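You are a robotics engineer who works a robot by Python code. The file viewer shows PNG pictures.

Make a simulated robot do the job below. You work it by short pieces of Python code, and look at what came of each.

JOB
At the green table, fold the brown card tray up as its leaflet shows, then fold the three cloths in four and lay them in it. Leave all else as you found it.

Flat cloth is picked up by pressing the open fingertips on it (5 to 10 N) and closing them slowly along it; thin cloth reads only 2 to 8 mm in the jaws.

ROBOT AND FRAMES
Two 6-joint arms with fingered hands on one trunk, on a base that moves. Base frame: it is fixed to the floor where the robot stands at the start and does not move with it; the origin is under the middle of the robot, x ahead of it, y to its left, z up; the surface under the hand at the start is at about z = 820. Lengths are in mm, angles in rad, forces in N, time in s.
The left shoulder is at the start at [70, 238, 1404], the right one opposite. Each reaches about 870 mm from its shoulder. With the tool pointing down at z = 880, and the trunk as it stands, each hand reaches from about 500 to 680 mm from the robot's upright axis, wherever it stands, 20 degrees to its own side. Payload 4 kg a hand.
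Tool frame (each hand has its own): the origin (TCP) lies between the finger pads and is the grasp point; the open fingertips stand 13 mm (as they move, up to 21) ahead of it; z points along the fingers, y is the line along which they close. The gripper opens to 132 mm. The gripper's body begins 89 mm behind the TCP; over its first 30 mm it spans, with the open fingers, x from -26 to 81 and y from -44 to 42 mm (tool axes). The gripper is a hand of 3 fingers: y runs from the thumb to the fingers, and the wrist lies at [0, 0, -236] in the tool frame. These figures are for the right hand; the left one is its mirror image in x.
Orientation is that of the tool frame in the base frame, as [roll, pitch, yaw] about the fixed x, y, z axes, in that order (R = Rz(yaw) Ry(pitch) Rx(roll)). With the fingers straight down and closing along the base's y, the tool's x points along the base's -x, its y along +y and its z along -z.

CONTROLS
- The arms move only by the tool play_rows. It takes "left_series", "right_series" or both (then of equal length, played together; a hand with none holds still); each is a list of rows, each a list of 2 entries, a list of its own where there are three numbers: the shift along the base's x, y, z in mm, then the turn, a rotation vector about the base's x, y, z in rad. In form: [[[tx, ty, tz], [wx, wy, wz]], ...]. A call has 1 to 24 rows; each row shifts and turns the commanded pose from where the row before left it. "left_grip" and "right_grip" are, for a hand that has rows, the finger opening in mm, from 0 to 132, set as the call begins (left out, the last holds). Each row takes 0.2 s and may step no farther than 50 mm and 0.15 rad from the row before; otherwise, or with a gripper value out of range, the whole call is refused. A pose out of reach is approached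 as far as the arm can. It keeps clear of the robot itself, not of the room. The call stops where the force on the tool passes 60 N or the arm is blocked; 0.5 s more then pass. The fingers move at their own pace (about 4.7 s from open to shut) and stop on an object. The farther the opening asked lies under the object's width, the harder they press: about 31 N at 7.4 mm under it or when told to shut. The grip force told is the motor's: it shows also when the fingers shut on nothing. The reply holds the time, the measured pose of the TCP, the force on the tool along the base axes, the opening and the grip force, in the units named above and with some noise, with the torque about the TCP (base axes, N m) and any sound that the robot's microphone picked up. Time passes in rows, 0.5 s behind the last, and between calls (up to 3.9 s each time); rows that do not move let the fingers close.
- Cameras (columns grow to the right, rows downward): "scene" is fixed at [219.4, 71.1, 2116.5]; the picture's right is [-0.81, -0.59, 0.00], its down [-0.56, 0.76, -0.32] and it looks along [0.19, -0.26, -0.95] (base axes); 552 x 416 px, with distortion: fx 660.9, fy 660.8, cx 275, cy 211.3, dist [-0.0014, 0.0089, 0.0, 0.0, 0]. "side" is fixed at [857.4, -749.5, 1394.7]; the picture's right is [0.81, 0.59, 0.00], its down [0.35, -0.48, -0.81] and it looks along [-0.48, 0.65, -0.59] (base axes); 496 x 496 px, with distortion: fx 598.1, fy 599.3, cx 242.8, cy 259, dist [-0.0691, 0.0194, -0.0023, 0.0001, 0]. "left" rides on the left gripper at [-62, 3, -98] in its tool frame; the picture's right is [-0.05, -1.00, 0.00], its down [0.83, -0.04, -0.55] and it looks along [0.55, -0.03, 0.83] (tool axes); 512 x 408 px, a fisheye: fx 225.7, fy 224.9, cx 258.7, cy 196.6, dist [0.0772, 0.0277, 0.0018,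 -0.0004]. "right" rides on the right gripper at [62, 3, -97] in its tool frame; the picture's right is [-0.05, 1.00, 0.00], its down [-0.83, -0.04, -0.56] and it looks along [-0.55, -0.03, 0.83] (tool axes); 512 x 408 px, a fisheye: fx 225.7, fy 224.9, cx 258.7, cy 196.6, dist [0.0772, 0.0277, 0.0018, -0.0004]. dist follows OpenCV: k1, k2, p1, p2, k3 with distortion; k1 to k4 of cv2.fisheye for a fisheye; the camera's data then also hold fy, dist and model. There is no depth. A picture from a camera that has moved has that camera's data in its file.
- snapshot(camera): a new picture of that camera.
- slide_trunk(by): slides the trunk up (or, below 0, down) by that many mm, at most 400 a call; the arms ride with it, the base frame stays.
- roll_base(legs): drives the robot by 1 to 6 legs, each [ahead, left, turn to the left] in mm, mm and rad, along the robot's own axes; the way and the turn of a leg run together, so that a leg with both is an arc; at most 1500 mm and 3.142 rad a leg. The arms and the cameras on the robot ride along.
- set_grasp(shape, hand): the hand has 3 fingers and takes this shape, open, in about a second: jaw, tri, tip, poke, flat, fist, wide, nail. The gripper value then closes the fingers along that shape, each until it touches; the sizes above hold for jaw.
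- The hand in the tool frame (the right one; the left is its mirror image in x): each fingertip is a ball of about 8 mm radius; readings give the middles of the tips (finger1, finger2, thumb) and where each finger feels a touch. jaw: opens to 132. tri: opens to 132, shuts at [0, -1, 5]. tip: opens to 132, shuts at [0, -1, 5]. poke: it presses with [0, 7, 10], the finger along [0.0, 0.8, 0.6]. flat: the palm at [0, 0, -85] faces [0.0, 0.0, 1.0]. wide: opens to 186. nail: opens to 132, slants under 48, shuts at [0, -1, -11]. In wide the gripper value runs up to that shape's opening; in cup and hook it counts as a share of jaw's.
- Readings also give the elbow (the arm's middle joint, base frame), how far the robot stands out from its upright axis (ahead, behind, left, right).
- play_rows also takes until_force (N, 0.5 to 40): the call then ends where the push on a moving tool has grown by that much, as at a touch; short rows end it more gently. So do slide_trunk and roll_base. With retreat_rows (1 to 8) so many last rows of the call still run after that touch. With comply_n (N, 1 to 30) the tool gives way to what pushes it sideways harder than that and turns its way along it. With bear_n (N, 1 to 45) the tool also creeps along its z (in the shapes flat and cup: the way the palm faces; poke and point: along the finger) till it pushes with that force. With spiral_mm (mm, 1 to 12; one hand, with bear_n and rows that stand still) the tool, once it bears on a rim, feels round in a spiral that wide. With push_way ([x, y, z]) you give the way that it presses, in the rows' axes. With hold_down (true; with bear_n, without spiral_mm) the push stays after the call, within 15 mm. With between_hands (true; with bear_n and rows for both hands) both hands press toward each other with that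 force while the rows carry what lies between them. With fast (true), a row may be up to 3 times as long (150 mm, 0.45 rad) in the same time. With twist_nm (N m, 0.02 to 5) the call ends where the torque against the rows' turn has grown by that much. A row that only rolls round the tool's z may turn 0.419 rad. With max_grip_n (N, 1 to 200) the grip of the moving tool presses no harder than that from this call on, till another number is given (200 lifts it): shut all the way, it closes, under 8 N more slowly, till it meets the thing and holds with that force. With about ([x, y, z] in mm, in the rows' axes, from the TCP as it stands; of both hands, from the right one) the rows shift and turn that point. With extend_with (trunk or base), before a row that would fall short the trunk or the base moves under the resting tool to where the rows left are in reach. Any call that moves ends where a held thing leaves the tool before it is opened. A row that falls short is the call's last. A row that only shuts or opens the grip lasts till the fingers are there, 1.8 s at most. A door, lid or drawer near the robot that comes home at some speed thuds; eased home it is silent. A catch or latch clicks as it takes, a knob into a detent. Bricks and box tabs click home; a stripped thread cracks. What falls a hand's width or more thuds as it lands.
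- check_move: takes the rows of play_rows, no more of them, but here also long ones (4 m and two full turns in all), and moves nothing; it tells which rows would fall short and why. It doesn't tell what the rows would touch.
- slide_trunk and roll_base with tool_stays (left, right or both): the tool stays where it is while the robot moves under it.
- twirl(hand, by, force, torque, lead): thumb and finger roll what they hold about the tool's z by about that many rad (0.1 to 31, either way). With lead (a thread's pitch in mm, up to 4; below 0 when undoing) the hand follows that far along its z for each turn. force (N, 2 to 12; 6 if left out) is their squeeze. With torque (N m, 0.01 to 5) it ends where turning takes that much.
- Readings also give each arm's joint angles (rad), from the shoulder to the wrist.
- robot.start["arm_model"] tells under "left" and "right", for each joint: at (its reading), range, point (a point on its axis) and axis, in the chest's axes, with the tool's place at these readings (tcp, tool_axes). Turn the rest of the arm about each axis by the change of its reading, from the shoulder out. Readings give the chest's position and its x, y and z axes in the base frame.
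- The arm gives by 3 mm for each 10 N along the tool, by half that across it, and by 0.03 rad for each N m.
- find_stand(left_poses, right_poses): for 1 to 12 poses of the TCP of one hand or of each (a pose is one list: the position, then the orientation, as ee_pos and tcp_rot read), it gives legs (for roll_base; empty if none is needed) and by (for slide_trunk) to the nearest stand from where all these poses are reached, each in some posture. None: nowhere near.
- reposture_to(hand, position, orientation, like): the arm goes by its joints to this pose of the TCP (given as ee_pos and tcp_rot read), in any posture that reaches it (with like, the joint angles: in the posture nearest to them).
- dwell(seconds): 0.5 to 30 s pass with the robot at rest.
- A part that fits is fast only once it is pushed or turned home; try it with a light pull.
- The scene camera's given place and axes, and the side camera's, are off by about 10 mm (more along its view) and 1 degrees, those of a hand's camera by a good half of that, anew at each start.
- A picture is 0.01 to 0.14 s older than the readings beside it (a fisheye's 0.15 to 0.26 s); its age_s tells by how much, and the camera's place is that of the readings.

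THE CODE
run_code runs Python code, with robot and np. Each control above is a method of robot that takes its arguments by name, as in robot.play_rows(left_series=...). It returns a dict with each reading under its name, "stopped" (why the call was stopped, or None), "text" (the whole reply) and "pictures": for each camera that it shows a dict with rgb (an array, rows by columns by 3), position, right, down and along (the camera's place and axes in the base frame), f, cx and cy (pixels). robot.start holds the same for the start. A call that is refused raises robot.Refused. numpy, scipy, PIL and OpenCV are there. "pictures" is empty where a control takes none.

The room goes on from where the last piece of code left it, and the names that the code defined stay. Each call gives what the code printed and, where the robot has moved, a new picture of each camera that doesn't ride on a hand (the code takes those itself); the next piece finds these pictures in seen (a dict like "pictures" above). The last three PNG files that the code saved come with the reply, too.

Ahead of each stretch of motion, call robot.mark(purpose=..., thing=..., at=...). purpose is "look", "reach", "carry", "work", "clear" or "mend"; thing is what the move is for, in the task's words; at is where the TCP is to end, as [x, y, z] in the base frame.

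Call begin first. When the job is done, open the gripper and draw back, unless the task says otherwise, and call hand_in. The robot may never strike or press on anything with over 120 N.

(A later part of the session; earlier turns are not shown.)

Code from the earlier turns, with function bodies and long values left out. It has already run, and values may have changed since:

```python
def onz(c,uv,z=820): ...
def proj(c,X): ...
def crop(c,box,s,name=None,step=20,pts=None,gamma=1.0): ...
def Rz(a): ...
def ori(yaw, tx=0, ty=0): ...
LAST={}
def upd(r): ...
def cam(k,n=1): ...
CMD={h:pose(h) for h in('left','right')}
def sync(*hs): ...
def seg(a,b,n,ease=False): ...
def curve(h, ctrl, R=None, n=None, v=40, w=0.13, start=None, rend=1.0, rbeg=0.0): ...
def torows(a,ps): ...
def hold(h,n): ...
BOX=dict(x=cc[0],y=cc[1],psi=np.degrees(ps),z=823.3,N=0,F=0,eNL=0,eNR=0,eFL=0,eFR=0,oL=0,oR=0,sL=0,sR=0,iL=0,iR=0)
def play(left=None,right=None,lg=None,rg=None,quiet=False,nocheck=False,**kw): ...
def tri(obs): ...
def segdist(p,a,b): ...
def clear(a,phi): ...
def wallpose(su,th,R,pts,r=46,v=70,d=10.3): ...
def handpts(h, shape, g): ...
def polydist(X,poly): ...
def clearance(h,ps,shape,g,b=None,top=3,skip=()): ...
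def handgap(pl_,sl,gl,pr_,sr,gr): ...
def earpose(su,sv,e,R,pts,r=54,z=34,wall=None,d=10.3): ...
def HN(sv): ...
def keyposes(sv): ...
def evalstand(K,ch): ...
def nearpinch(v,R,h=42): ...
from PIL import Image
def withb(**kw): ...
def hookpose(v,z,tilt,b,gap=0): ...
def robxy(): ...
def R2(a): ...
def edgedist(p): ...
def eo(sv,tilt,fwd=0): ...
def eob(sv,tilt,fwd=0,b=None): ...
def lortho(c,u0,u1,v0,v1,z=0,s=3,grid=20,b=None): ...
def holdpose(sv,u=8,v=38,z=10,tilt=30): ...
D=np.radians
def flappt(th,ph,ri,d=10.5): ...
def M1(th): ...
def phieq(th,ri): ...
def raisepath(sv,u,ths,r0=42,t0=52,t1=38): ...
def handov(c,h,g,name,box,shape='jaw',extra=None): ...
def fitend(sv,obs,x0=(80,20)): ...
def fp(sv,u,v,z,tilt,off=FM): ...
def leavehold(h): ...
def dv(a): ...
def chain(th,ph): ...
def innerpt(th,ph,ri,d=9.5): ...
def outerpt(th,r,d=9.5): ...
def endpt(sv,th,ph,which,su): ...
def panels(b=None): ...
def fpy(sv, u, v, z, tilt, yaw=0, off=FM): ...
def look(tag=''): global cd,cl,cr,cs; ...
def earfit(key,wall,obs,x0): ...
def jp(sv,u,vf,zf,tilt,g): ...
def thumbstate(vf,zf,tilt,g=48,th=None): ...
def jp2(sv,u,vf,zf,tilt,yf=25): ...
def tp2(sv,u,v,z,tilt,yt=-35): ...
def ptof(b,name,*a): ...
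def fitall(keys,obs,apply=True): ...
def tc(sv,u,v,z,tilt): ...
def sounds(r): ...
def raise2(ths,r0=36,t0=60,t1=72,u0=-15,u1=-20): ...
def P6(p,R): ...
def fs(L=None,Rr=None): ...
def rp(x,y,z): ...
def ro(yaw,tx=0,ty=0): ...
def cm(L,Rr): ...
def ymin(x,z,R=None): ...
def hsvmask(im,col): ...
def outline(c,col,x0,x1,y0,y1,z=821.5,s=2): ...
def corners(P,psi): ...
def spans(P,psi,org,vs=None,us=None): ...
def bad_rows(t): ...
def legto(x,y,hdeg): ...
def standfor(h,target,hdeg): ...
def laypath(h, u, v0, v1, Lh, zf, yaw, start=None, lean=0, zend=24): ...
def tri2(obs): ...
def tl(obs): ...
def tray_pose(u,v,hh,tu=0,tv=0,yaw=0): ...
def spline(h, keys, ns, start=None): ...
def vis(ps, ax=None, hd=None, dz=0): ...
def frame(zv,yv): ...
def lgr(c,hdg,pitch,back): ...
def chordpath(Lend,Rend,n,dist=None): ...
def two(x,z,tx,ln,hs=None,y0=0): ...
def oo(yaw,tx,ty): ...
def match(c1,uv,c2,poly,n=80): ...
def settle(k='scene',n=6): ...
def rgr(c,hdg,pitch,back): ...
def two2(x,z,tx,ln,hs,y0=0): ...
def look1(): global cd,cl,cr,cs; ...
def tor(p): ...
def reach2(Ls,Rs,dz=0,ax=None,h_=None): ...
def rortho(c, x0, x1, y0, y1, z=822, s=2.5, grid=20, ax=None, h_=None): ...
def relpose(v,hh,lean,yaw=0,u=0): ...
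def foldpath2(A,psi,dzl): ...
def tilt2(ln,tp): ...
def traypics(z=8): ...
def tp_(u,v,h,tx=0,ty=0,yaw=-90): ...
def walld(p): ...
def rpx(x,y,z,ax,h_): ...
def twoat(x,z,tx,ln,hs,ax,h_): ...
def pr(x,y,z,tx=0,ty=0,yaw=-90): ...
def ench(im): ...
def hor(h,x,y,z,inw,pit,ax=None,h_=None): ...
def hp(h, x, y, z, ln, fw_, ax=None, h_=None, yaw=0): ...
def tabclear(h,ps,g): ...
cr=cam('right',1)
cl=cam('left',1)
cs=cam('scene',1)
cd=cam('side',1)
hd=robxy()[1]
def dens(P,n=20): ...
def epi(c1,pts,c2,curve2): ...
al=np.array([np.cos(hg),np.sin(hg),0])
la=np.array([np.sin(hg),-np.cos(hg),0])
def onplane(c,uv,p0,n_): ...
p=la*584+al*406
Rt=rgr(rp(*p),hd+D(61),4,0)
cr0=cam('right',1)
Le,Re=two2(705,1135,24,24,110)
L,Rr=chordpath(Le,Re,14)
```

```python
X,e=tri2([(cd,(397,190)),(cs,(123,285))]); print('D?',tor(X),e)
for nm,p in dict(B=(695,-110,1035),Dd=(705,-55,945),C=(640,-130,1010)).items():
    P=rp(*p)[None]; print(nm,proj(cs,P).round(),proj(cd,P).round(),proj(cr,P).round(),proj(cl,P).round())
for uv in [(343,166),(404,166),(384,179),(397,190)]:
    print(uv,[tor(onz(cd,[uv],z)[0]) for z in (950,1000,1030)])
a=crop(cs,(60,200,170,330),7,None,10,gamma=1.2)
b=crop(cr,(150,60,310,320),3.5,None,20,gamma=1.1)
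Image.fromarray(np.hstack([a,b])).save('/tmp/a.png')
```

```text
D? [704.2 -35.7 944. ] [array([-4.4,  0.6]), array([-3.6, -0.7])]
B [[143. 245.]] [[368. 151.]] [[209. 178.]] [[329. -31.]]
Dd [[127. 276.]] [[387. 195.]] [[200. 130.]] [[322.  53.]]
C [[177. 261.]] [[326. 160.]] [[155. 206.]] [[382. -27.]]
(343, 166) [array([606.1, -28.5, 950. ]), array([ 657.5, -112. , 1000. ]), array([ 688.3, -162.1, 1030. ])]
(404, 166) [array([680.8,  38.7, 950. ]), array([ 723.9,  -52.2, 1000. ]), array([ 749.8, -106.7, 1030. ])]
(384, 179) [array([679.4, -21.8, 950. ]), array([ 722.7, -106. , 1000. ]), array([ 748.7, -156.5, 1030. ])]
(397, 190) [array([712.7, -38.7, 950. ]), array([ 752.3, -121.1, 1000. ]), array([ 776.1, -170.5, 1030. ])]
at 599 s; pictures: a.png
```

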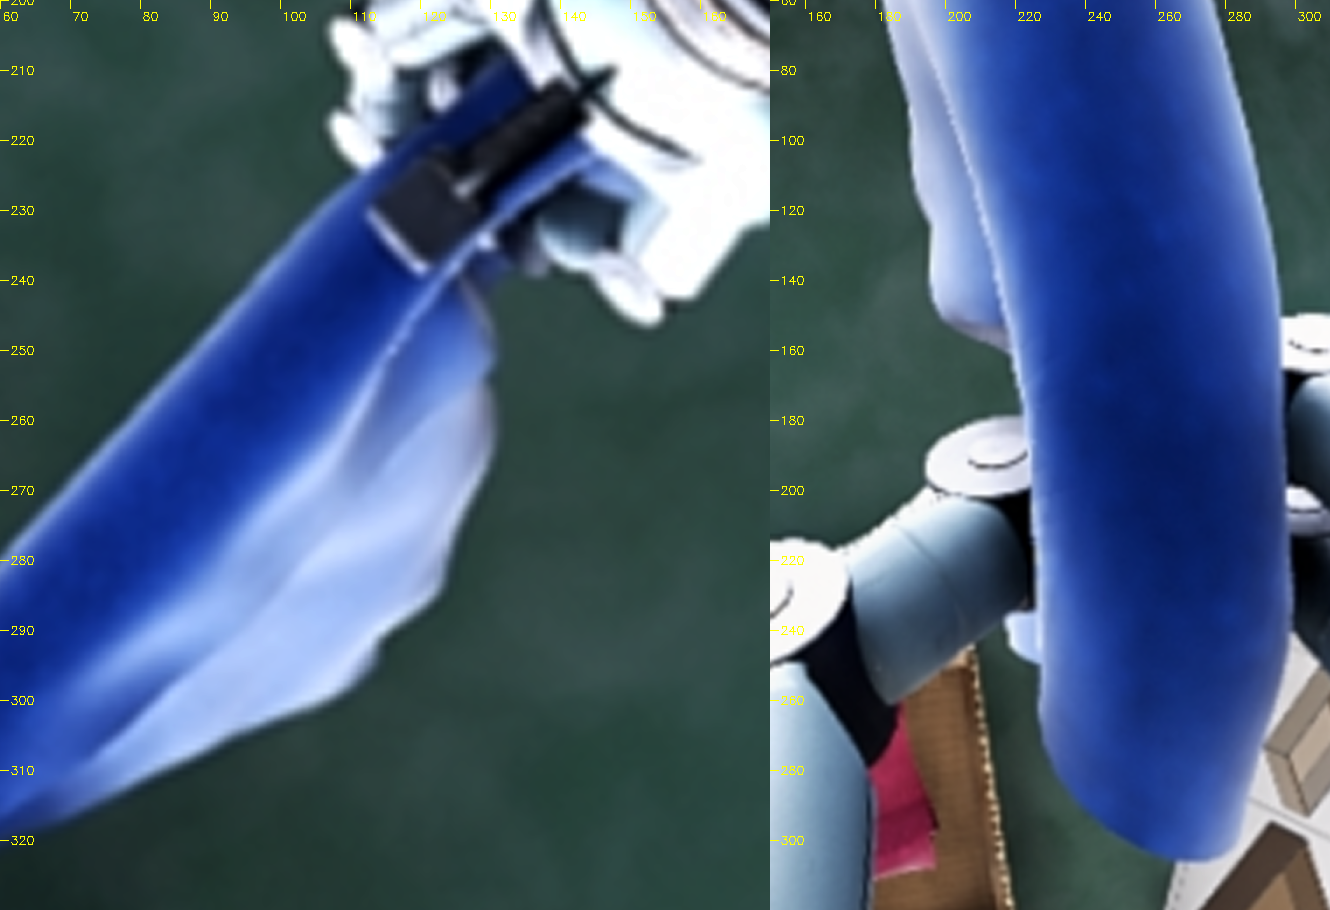

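```python
ax0,hd=robxy(); axb=ax0-R2(hd)@np.array([125,0.])
print(axb,[round(float(edgedist(rpx(585,y,0,axb,hd))),1) for y in (-130,-90,0,110)])
keys=[(660,985,20,24),(612,947,15,24),(582,928,12,25),(574,880,8,25)]
for dz in (0,-60,-104,-140):
    Ls=[];Rs=[]; a=twoat(705,1135+dz,24,24,110,axb,hd)
    for k in keys:
        b=twoat(*k,110,axb,hd); Ls+=seg(a[0],b[0],3); Rs+=seg(a[1],b[1],3); a=b
    Rs+=seg(a[1],(rpx(640,-105,845,axb,hd),Rz(hd)@ori(-90,8,20)),3); Ls+=[Ls[-1]]*3
    print(dz,reach2(Ls,Rs,dz,axb,hd))
    for ln in (20,27):
        Rs2=[hp('right',x,y,z,ln,fw,axb,hd) for (x,y,z,fw) in [(600,-120,880,35),(545,-135,850,65),(520,-135,830,80),(545,-122,827,80),(570,-110,826,80)]]
        print('   level',ln,reach2(None,Rs2,dz,axb,hd)['right'])
```

```text
[-237.912  152.401] [1.8, -0.5, -5.5, -11.6]
0 {'left': ([], ''), 'right': ([], '')}
   level 20 ([], '')
   level 27 ([], '')
-60 {'left': ([], ''), 'right': ([], '')}
   level 20 ([], '')
   level 27 ([], '')
-104 {'left': ([], ''), 'right': ([], '')}
   level 20 ([], '')
   level 27 ([], '')
-140 {'left': ([], ''), 'right': ([], '')}
   level 20 ([], '')
   level 27 ([], '')
at 599 s; pictures: scene, side
```

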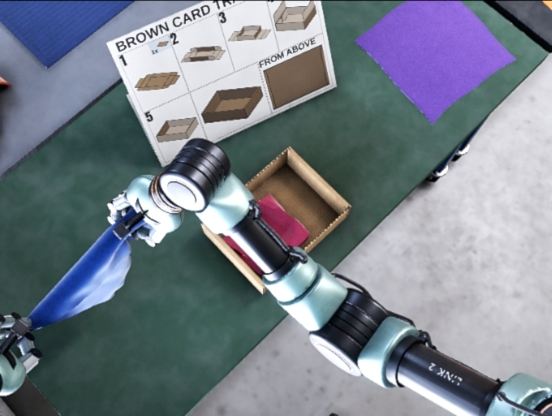

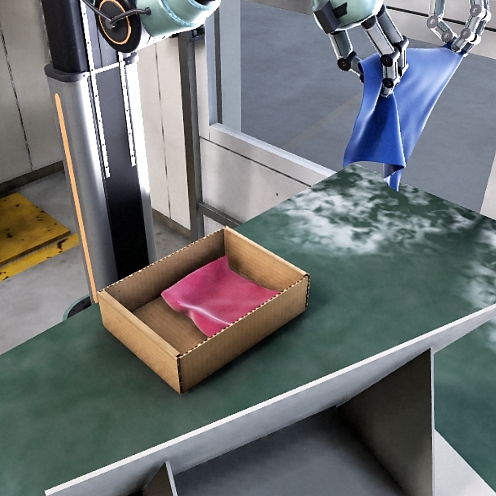

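```python
robot.mark(purpose='mend',thing='blue cloth',at=list(map(float,rpx(574,-110,880,axb,hd))))
r=upd(robot.roll_base(legs=[[-125,0,0]])); sync(); print(r['stopped'],robxy(),tor(CMD['left'][0]),tor(CMD['right'][0]))
ex=585-float(edgedist(rp(585,-90,0))); print('edge x',ex)
keys=[(712,1025,22,24),(668,975,19,24),(ex+30,942,15,24),(ex-3,928,12,25),(ex-11,882,8,25)]
K=[two2(*k,109) for k in keys]; ns=[5,3,3,2,3]
L=spline('left',[k[0] for k in K],ns); Rr=spline('right',[k[1] for k in K],ns)
r=play(L,Rr)
look()
Image.fromarray(np.hstack([crop(cl,(0,0,512,408),1.7,None,40,gamma=0.8),crop(cr,(0,0,512,408),1.7,None,40,gamma=0.8)])).save('/tmp/a.png')
Image.fromarray(np.hstack([crop(cs,(100,230,286,416),4,None,40),crop(cd,(200,110,386,296),4,None,40)])).save('/tmp/b.png')
```

```text
None (array([-234.1,  148.5]), -0.107) [ 700.9  112.3 1134.3] [ 701.7 -106.3 1135.6]
edge x 581.2057828853906
t 604.4 stopped: None
  left [344.9 195.9 880.6] [3.007 0.433 1.431] F [ 0.  -0.4 -0.1] T [ 0.04  0.   -0.01] gap 0.0 15.1
  right [322.1 -21.  881. ] [ 3.007 -0.431  1.492] F [-0.4 -0.3  0. ] T [ 0.06 -0.06 -0.02] gap 0.0 14.5
  > left joints allow a turn about the tool's z of: [2.967, -2.967]
  > right joints allow a turn about the tool's z of: [2.967, -2.967]
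at 605 s; pictures: scene, side, a.png, b.png
```

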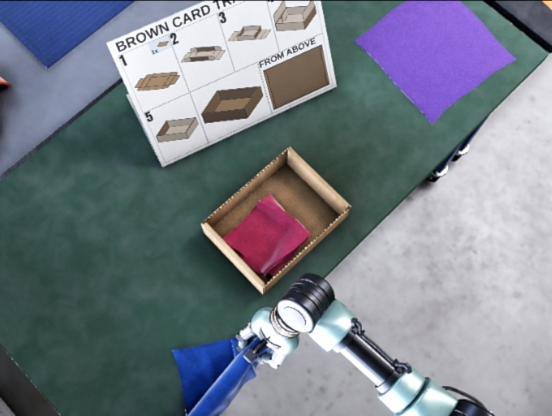

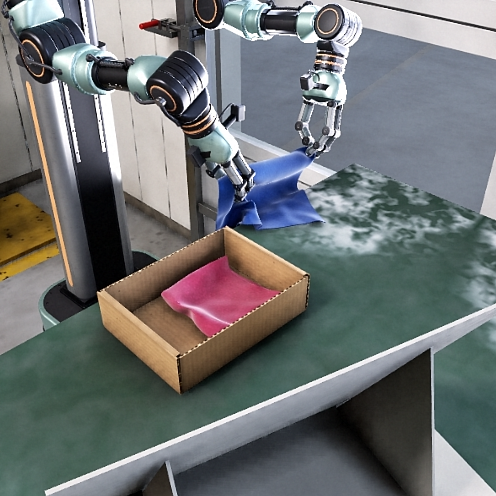

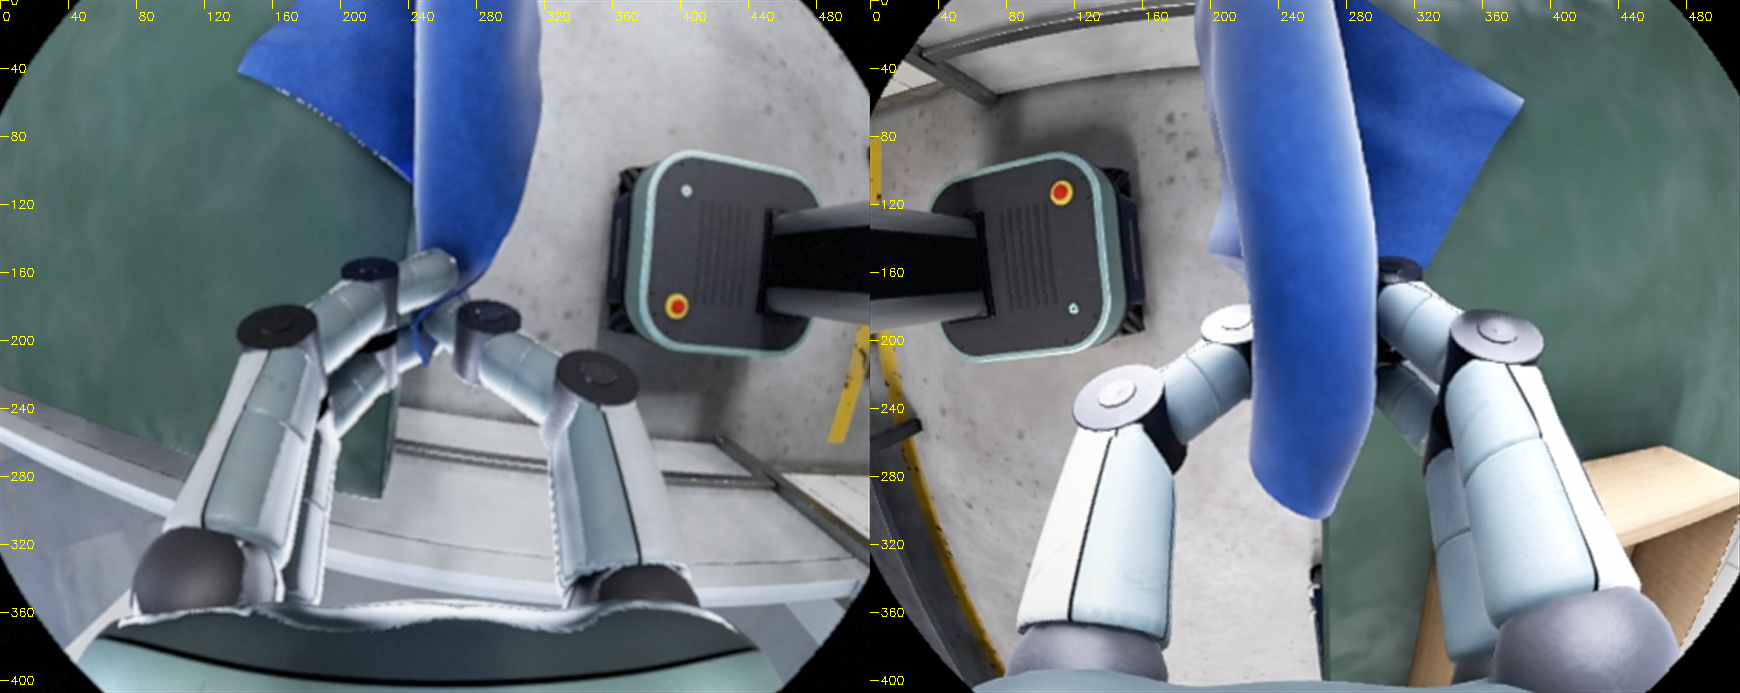

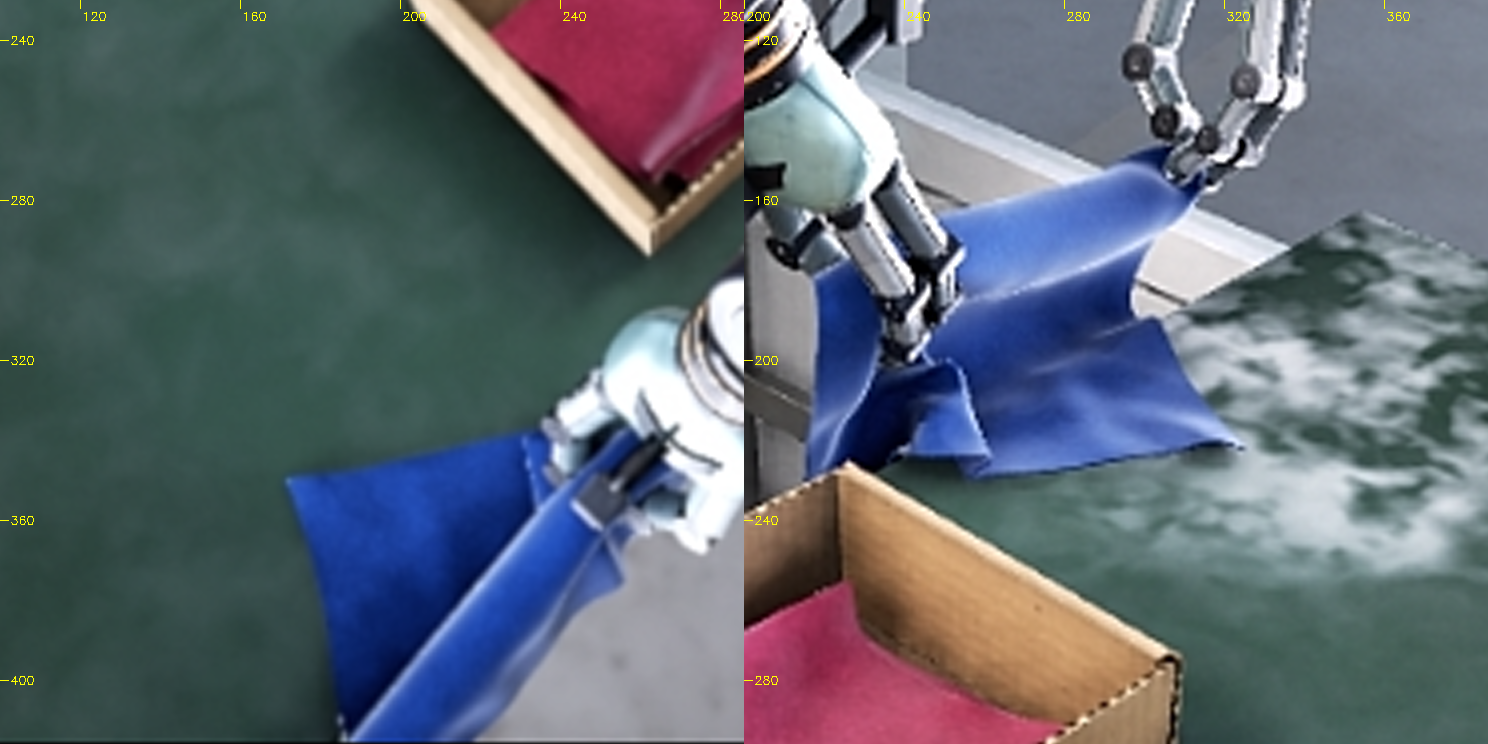

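```python
X,e=tri2([(cs,(256,375)),(cr,(200,147))]); print('B',tor(X),e,np.linalg.norm(X-CMD['right'][0]))
Lt=pr(ex-12,108,858,8,-25); Rt=pr(ex+50,-100,852,4,22)
print(np.linalg.norm(Lt[0]-Rt[0]))
L=seg(CMD['left'],Lt,6,ease=True); Rr=curve('right',[rp(ex+25,-106,880),Rt[0]],Rt[1],n=6)
robot.mark(purpose='mend',thing='blue cloth',at=list(map(float,Rt[0])))
r=play(L,Rr)
look()
Image.fromarray(np.hstack([crop(cl,(0,0,512,408),1.7,None,40,gamma=0.8),crop(cr,(0,0,512,408),1.7,None,40,gamma=0.8)])).save('/tmp/a.png')
Image.fromarray(np.hstack([crop(cs,(130,260,286,416),5,None,20),crop(cd,(200,120,356,276),5,None,20)])).save('/tmp/b.png')
```

```text
B [539.  -84.3 847. ] [array([ 0.2, -0.1]), array([ 0.3, -0.6])] 52.83715902249994
217.12669112755347
t 606.3 stopped: None
  left [343.9 195.1 857.8] [3.006 0.431 1.431] F [-0.2 -0.7  0. ] T [ 0.08 -0.03  0.01] gap 0.0 15.0
  right [384.4 -18.5 851. ] [ 3.068 -0.382  1.48 ] F [-0.6 -0.2  0.5] T [ 0.06 -0.08 -0.03] gap 0.0 15.2
  > left joints allow a turn about the tool's z of: [2.967, -2.967]
  > right joints allow a turn about the tool's z of: [2.967, -2.967]
at 607 s; pictures: scene, side, a.png, b.png
```

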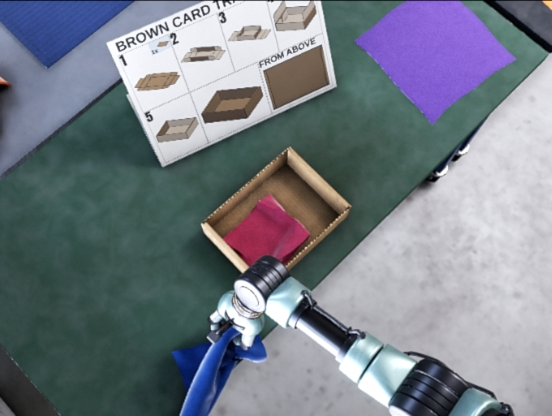

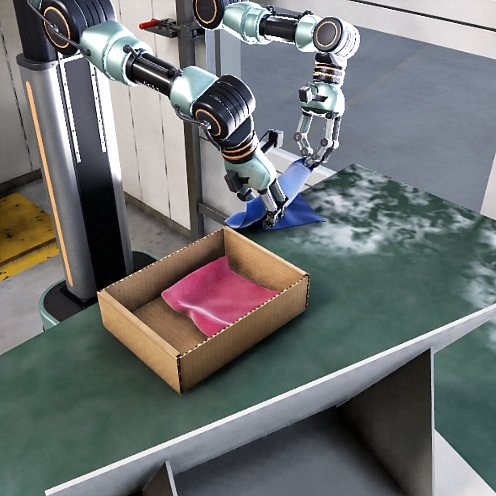

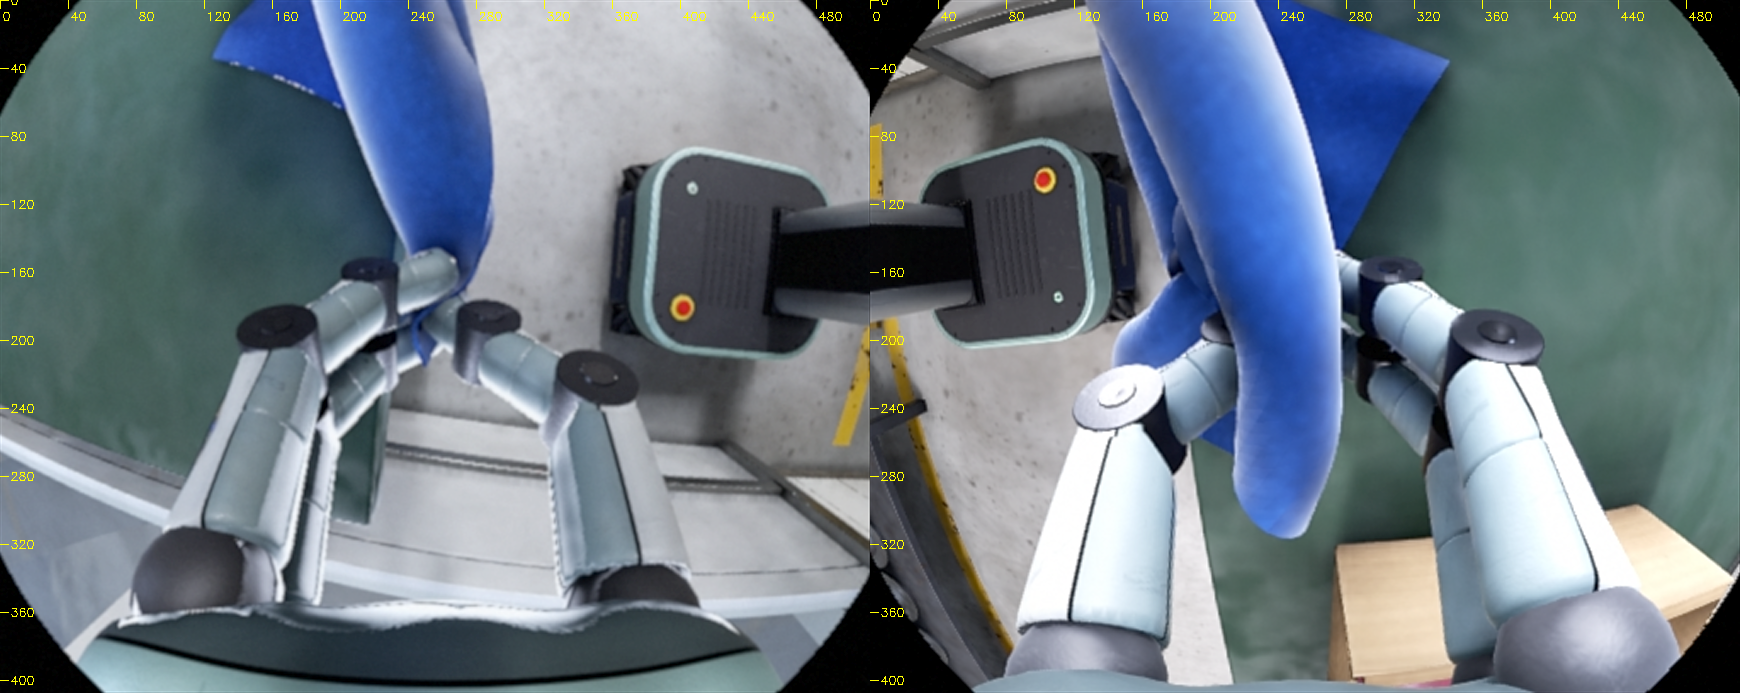

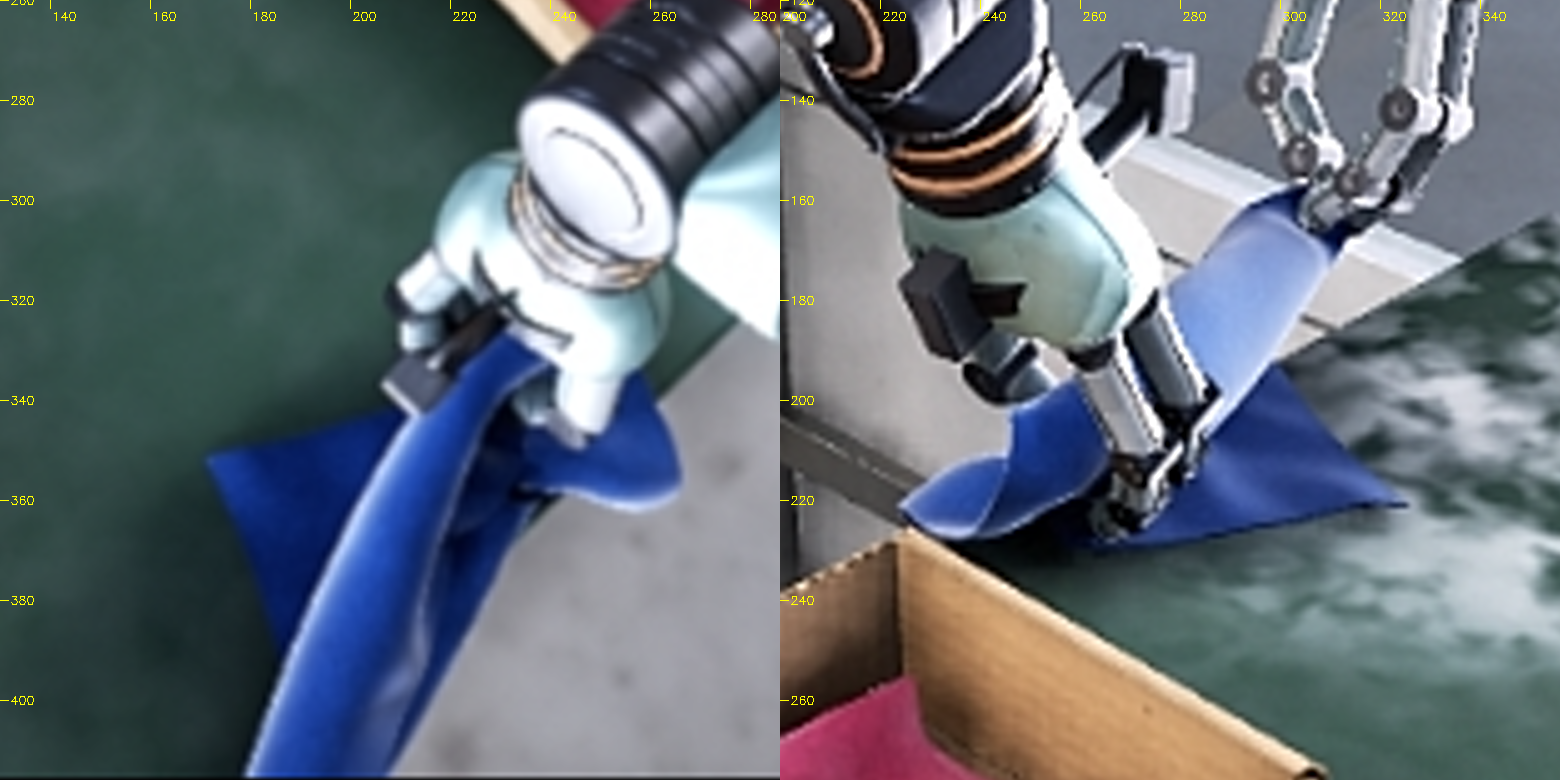

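```python
cs=cam('scene',4); cr=cam('right',4); cd=cam('side',4); cl=cam('left',4)
a=crop(cs,(190,310,280,410),9,None,10,gamma=0.6)
b=crop(cr,(120,60,260,280),4.09,None,20,gamma=0.6)
Image.fromarray(np.hstack([a,b[:a.shape[0]] if b.shape[0]>=a.shape[0] else np.pad(b,((0,a.shape[0]-b.shape[0]),(0,0),(0,0)))])).save('/tmp/a.png')
crop(cd,(210,150,330,240),9,'/tmp/b.png',10,gamma=0.6)
crop(cl,(170,0,320,200),5,'/tmp/c.png',10,gamma=0.7)
```

```text
at 607 s; pictures: a.png, b.png, c.png
```

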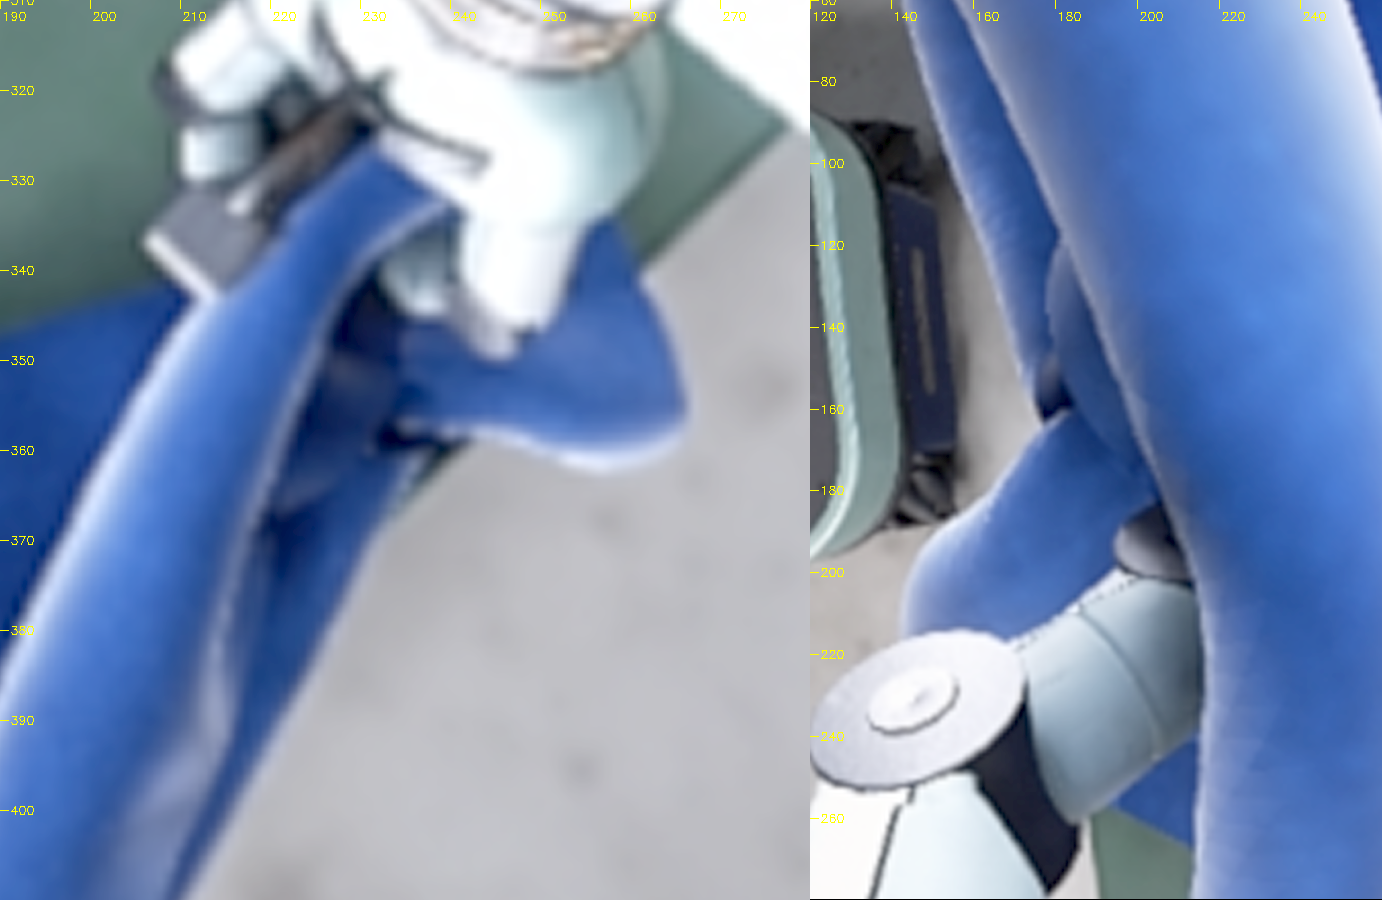

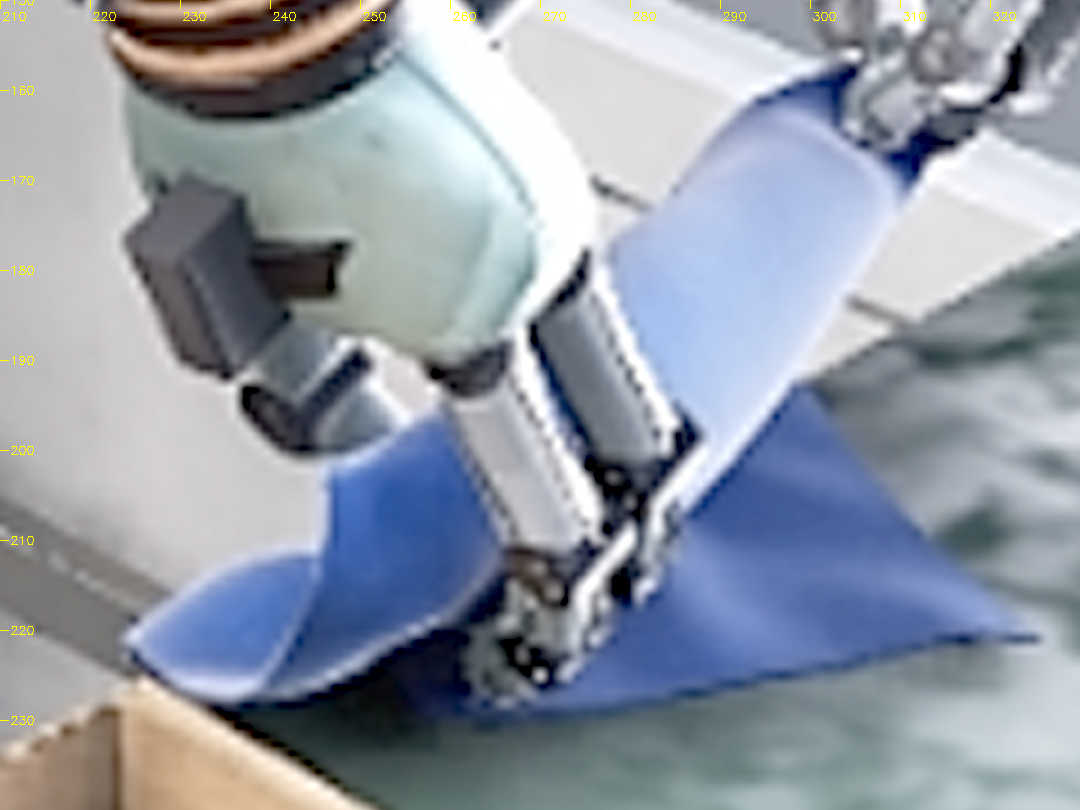

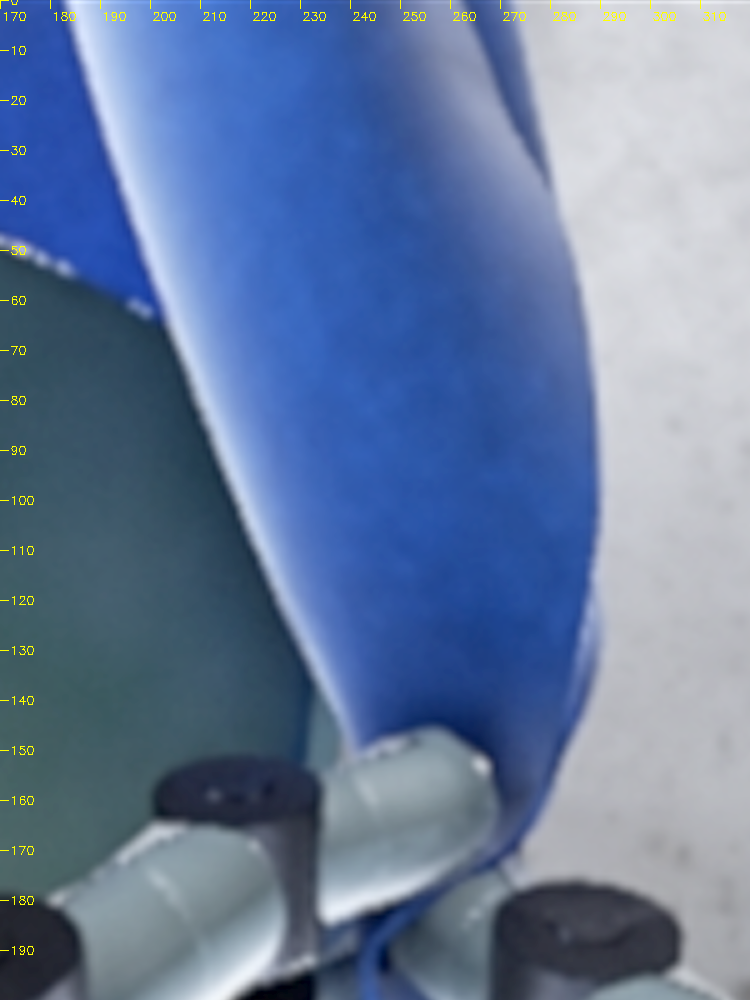

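```python
G=CMD['right'][0]; A=CMD['left'][0]
def rep(nm,obs):
    X,e=tri2(obs); print(nm,tor(X),e,'dG %.0f dA %.0f edge %.0f'%(np.linalg.norm(X-G),np.linalg.norm(X-A),edgedist(X)),'| s',proj(cs,X[None]).round(),'d',proj(cd,X[None]).round(),'r',proj(cr,X[None]).round())
rep('wingtip',[(cs,(266,355)),(cd,(224,221))])
rep('wing b',[(cs,(257,362)),(cr,(145,198))])
rep('flap end',[(cs,(231,358)),(cr,(183,160))])
rep('belly end',[(cs,(236,361)),(cr,(176,160))])
rep('flap edge',[(cs,(220,367)),(cr,(180,120))])
rep('258,334',[(cs,(258,335)),(cd,(238,227))])
rep('D',[(cs,(171,352)),(cd,(325,221))])
for uv in [(238,227),(243,222),(246,202),(245,211),(233,213)]:
    print(uv,[(tor(onz(cd,[uv],z)[0]),proj(cs,onz(cd,[uv],z)).round()[0]) for z in (825,850,880)])
```

```text
wingtip [ 552.5 -126.1  818. ] [array([ 0.3, -0. ]), array([ 0.3, -0. ])] dG 90 dA 238 edge -26 | s [[266. 355.]] d [[224. 221.]] r [[144. 225.]]
wing b [ 557.4 -105.5  818. ] [array([ 0.4, -0.6]), array([-0.7, -1.9])] dG 81 dA 218 edge -23 | s [[257. 361.]] d [[234. 218.]] r [[145. 196.]]
flap end [595.8 -79.2 847. ] [array([ 1.7, -1.7]), array([-0.6, -8.7])] dG 41 dA 189 edge 14 | s [[233. 356.]] d [[259. 206.]] r [[182. 152.]]
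belly end [586.8 -80.2 830. ] [array([ 1.1, -1.1]), array([-0.3, -5. ])] dG 53 dA 191 edge 5 | s [[237. 360.]] d [[255. 212.]] r [[176. 154.]]
flap edge [597.3 -55.9 842. ] [array([ 3.6, -1.7]), array([  4.2, -13.6])] dG 57 dA 167 edge 14 | s [[224. 365.]] d [[268. 203.]] r [[184. 107.]]
258,334 [ 592.2 -140.   829. ] [array([-2.3,  0. ]), array([-2.6,  0.1])] dG 60 dA 251 edge 14 | s [[256. 335.]] d [[235. 227.]] r [[198. 248.]]
D [691.6  -6.6 821. ] [array([0.6, 0. ]), array([ 0.6, -0.1])] dG 115 dA 172 edge 106 | s [[172. 352.]] d [[326. 221.]] r [[337.  32.]]
(238, 227) [(array([ 591.4, -131.7,  825. ]), array([253., 339.])), (array([ 617.5, -159.7,  850. ]), array([253., 317.])), (array([ 648.7, -193.3,  880. ]), array([253., 290.]))]
(243, 222) [(array([ 587.1, -113.7,  825. ]), array([249., 347.])), (array([ 613.3, -142.5,  850. ]), array([249., 325.])), (array([ 644.8, -177.1,  880. ]), array([248., 298.]))]
(246, 202) [(array([544.6, -58.3, 825. ]), array([245., 384.])), (array([572.7, -89.5, 850. ]), array([245., 360.])), (array([ 606.4, -127. ,  880. ]), array([245., 331.]))]
(245, 211) [(array([564.7, -83.5, 825. ]), array([247., 367.])), (array([ 591.9, -113.6,  850. ]), array([247., 344.])), (array([ 624.6, -149.8,  880. ]), array([246., 316.]))]
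(233, 213) [(array([ 553. , -103.3,  825. ]), array([258., 363.])), (array([ 580.7, -132.6,  850. ]), array([258., 340.])), (array([ 613.9, -167.7,  880. ]), array([257., 312.]))]
at 607 s; pictures: none, as the robot has not moved
```

```python
RK=[pr(600,-115,930,10,22),pr(565,-140,1005,15,22),pr(552,-150,1028,16,22),pr(553,-150,935,12,22),pr(600,-149,922,18,20),pr(650,-144,893,27,18),pr(690,-130,868,36,16),pr(716,-117,860,43,15)]
LK=[pr(565,95,905,8,-25),pr(562,68,955,8,-25),pr(560,58,970,8,-25),pr(561,58,877,8,-25),pr(580,62,872,8,-26,-82),pr(598,66,864,8,-28,-72),pr(612,76,857,8,-30,-62),pr(622,85,854,8,-32,-52)]
ns=[3,3,2,4,2,2,2,2]
L=spline('left',LK,ns); Rr=spline('right',RK,ns)
print(bad_rows(cm(L,Rr)))
print([round(float(np.linalg.norm(a[0]-b[0]))) for a,b in zip(L,Rr)])
print(min(handgap(a,'jaw',0,b,'jaw',0) for a,b in zip(L,Rr)),[clearance('right',q,'jaw',36,BOX,885) for q in Rr[-3:]],[tabclear('right',q,36) for q in Rr[-2:]],tabclear('left',L[-1],0))
for h,x in(('left',L),('right',Rr)): print(max(np.linalg.norm(r[1]) for r in torows(CMD[h],x)),max(np.linalg.norm(r[0]) for r in torows(CMD[h],x)))
```

```text
{'left': ([6, 7, 8, 9], "the arm would meet the robot's body"), 'right': ([], '')}
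[216, 215, 214, 213, 213, 214, 215, 216, 216, 217, 217, 216, 216, 218, 218, 218, 219, 221, 222, 223]
(130.7, 'cam', 'cam') [[(21.2, 'table', 'thd0'), (48.9, 'oL', 'box'), (50.2, 'sL', 'box'), (51.6, 'iL', 'box'), (71.4, 'base', 'thm0'), (196.5, 'eNL', 'wrist'), (236.4, 'iR', 'box'), (236.4, 'sR', 'box'), (241.6, 'oR', 'box'), (252.8, 'N', 'wrist'), (296.6, 'eNR', 'wrist'), (361.2, 'eFL', 'f2m0'), (443.0, 'F', 'f2m0'), (459.9, 'eFR', 'f2m0')], [(15.1, 'table', 'thd0'), (43.2, 'oL', 'box'), (43.7, 'sL', 'box'), (46.2, 'iL', 'box'), (76.2, 'base', 'thp0'), (189.9, 'eNL', 'wrist'), (242.6, 'iR', 'box'), (242.6, 'sR', 'box'), (247.9, 'oR', 'box'), (248.5, 'N', 'wrist'), (299.1, 'eNR', 'wrist'), (350.0, 'eFL', 'f2d0'), (431.4, 'F', 'f2d0'), (455.9, 'eFR', 'f2m0')], [(11.0, 'table', 'thd0'), (41.1, 'oL', 'box'), (41.2, 'sL', 'box'), (44.6, 'iL', 'box'), (79.8, 'base', 'thp0'), (183.0, 'eNL', 'wrist'), (243.3, 'N', 'wrist'), (248.6, 'iR', 'box'), (248.6, 'sR', 'box'), (254.2, 'oR', 'box'), (300.8, 'eNR', 'wrist'), (341.6, 'eFL', 'f2d0'), (422.6, 'F', 'f2d0'), (453.9, 'eFR', 'f2m0')]] [(15.1, 'thd0'), (11.0, 'thd0')] (14.1, 'f2d0')
0.09025600938355267 31.49679525191631
0.08232600984695654 32.12046924309107
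at 607 s; pictures: scene, side
```

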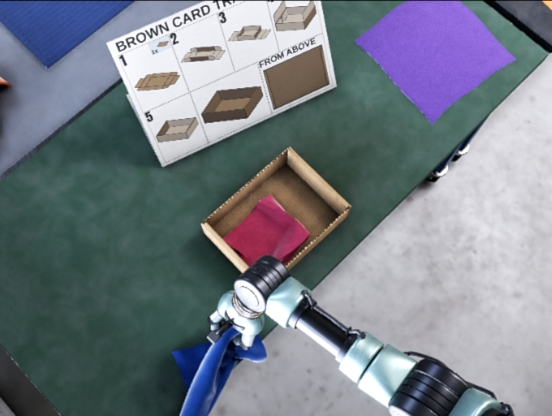

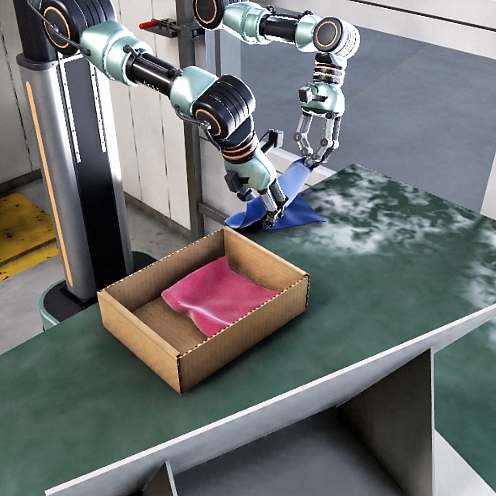

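```python
LK=[pr(565,95,905,8,-28),pr(564,68,955,8,-32),pr(562,58,970,8,-33),pr(562,58,877,8,-32),pr(580,62,872,8,-32,-82),pr(598,66,866,8,-32,-72),pr(612,76,860,8,-33,-62),pr(622,85,857,8,-34,-52)]
L=spline('left',LK,ns); Rr=spline('right',RK,ns)
print(bad_rows(cm(L,Rr)))
robot.mark(purpose='mend',thing='blue cloth',at=list(map(float,RK[-1][0])))
r=play(L[:8],Rr[:8])
look()
Image.fromarray(np.hstack([crop(cl,(0,0,512,408),1.7,None,40,gamma=0.8),crop(cr,(0,0,512,408),1.7,None,40,gamma=0.8)])).save('/tmp/a.png')
Image.fromarray(np.hstack([crop(cs,(170,260,326,416),5,None,20,gamma=0.8),crop(cd,(170,80,326,236),5,None,20,gamma=0.8)])).save('/tmp/b.png')
```

```text
{'left': ([], ''), 'right': ([], '')}
t 609.4 stopped: None
  left [331.3 146.3 969.5] [3.004 0.567 1.424] F [-0.1 -0.9  0. ] T [0.09 0.   0.  ] gap 0.0 15.0
  right [ 299.3  -60.5 1027.2] [ 2.866 -0.375  1.518] F [-0.4 -0.1 -0.3] T [ 0.05 -0.07 -0.01] gap 0.0 15.5
  > left joints allow a turn about the tool's z of: [3.142, -2.793]
  > right joints allow a turn about the tool's z of: [2.793, -3.142]
at 610 s; pictures: scene, side, a.png, b.png
```

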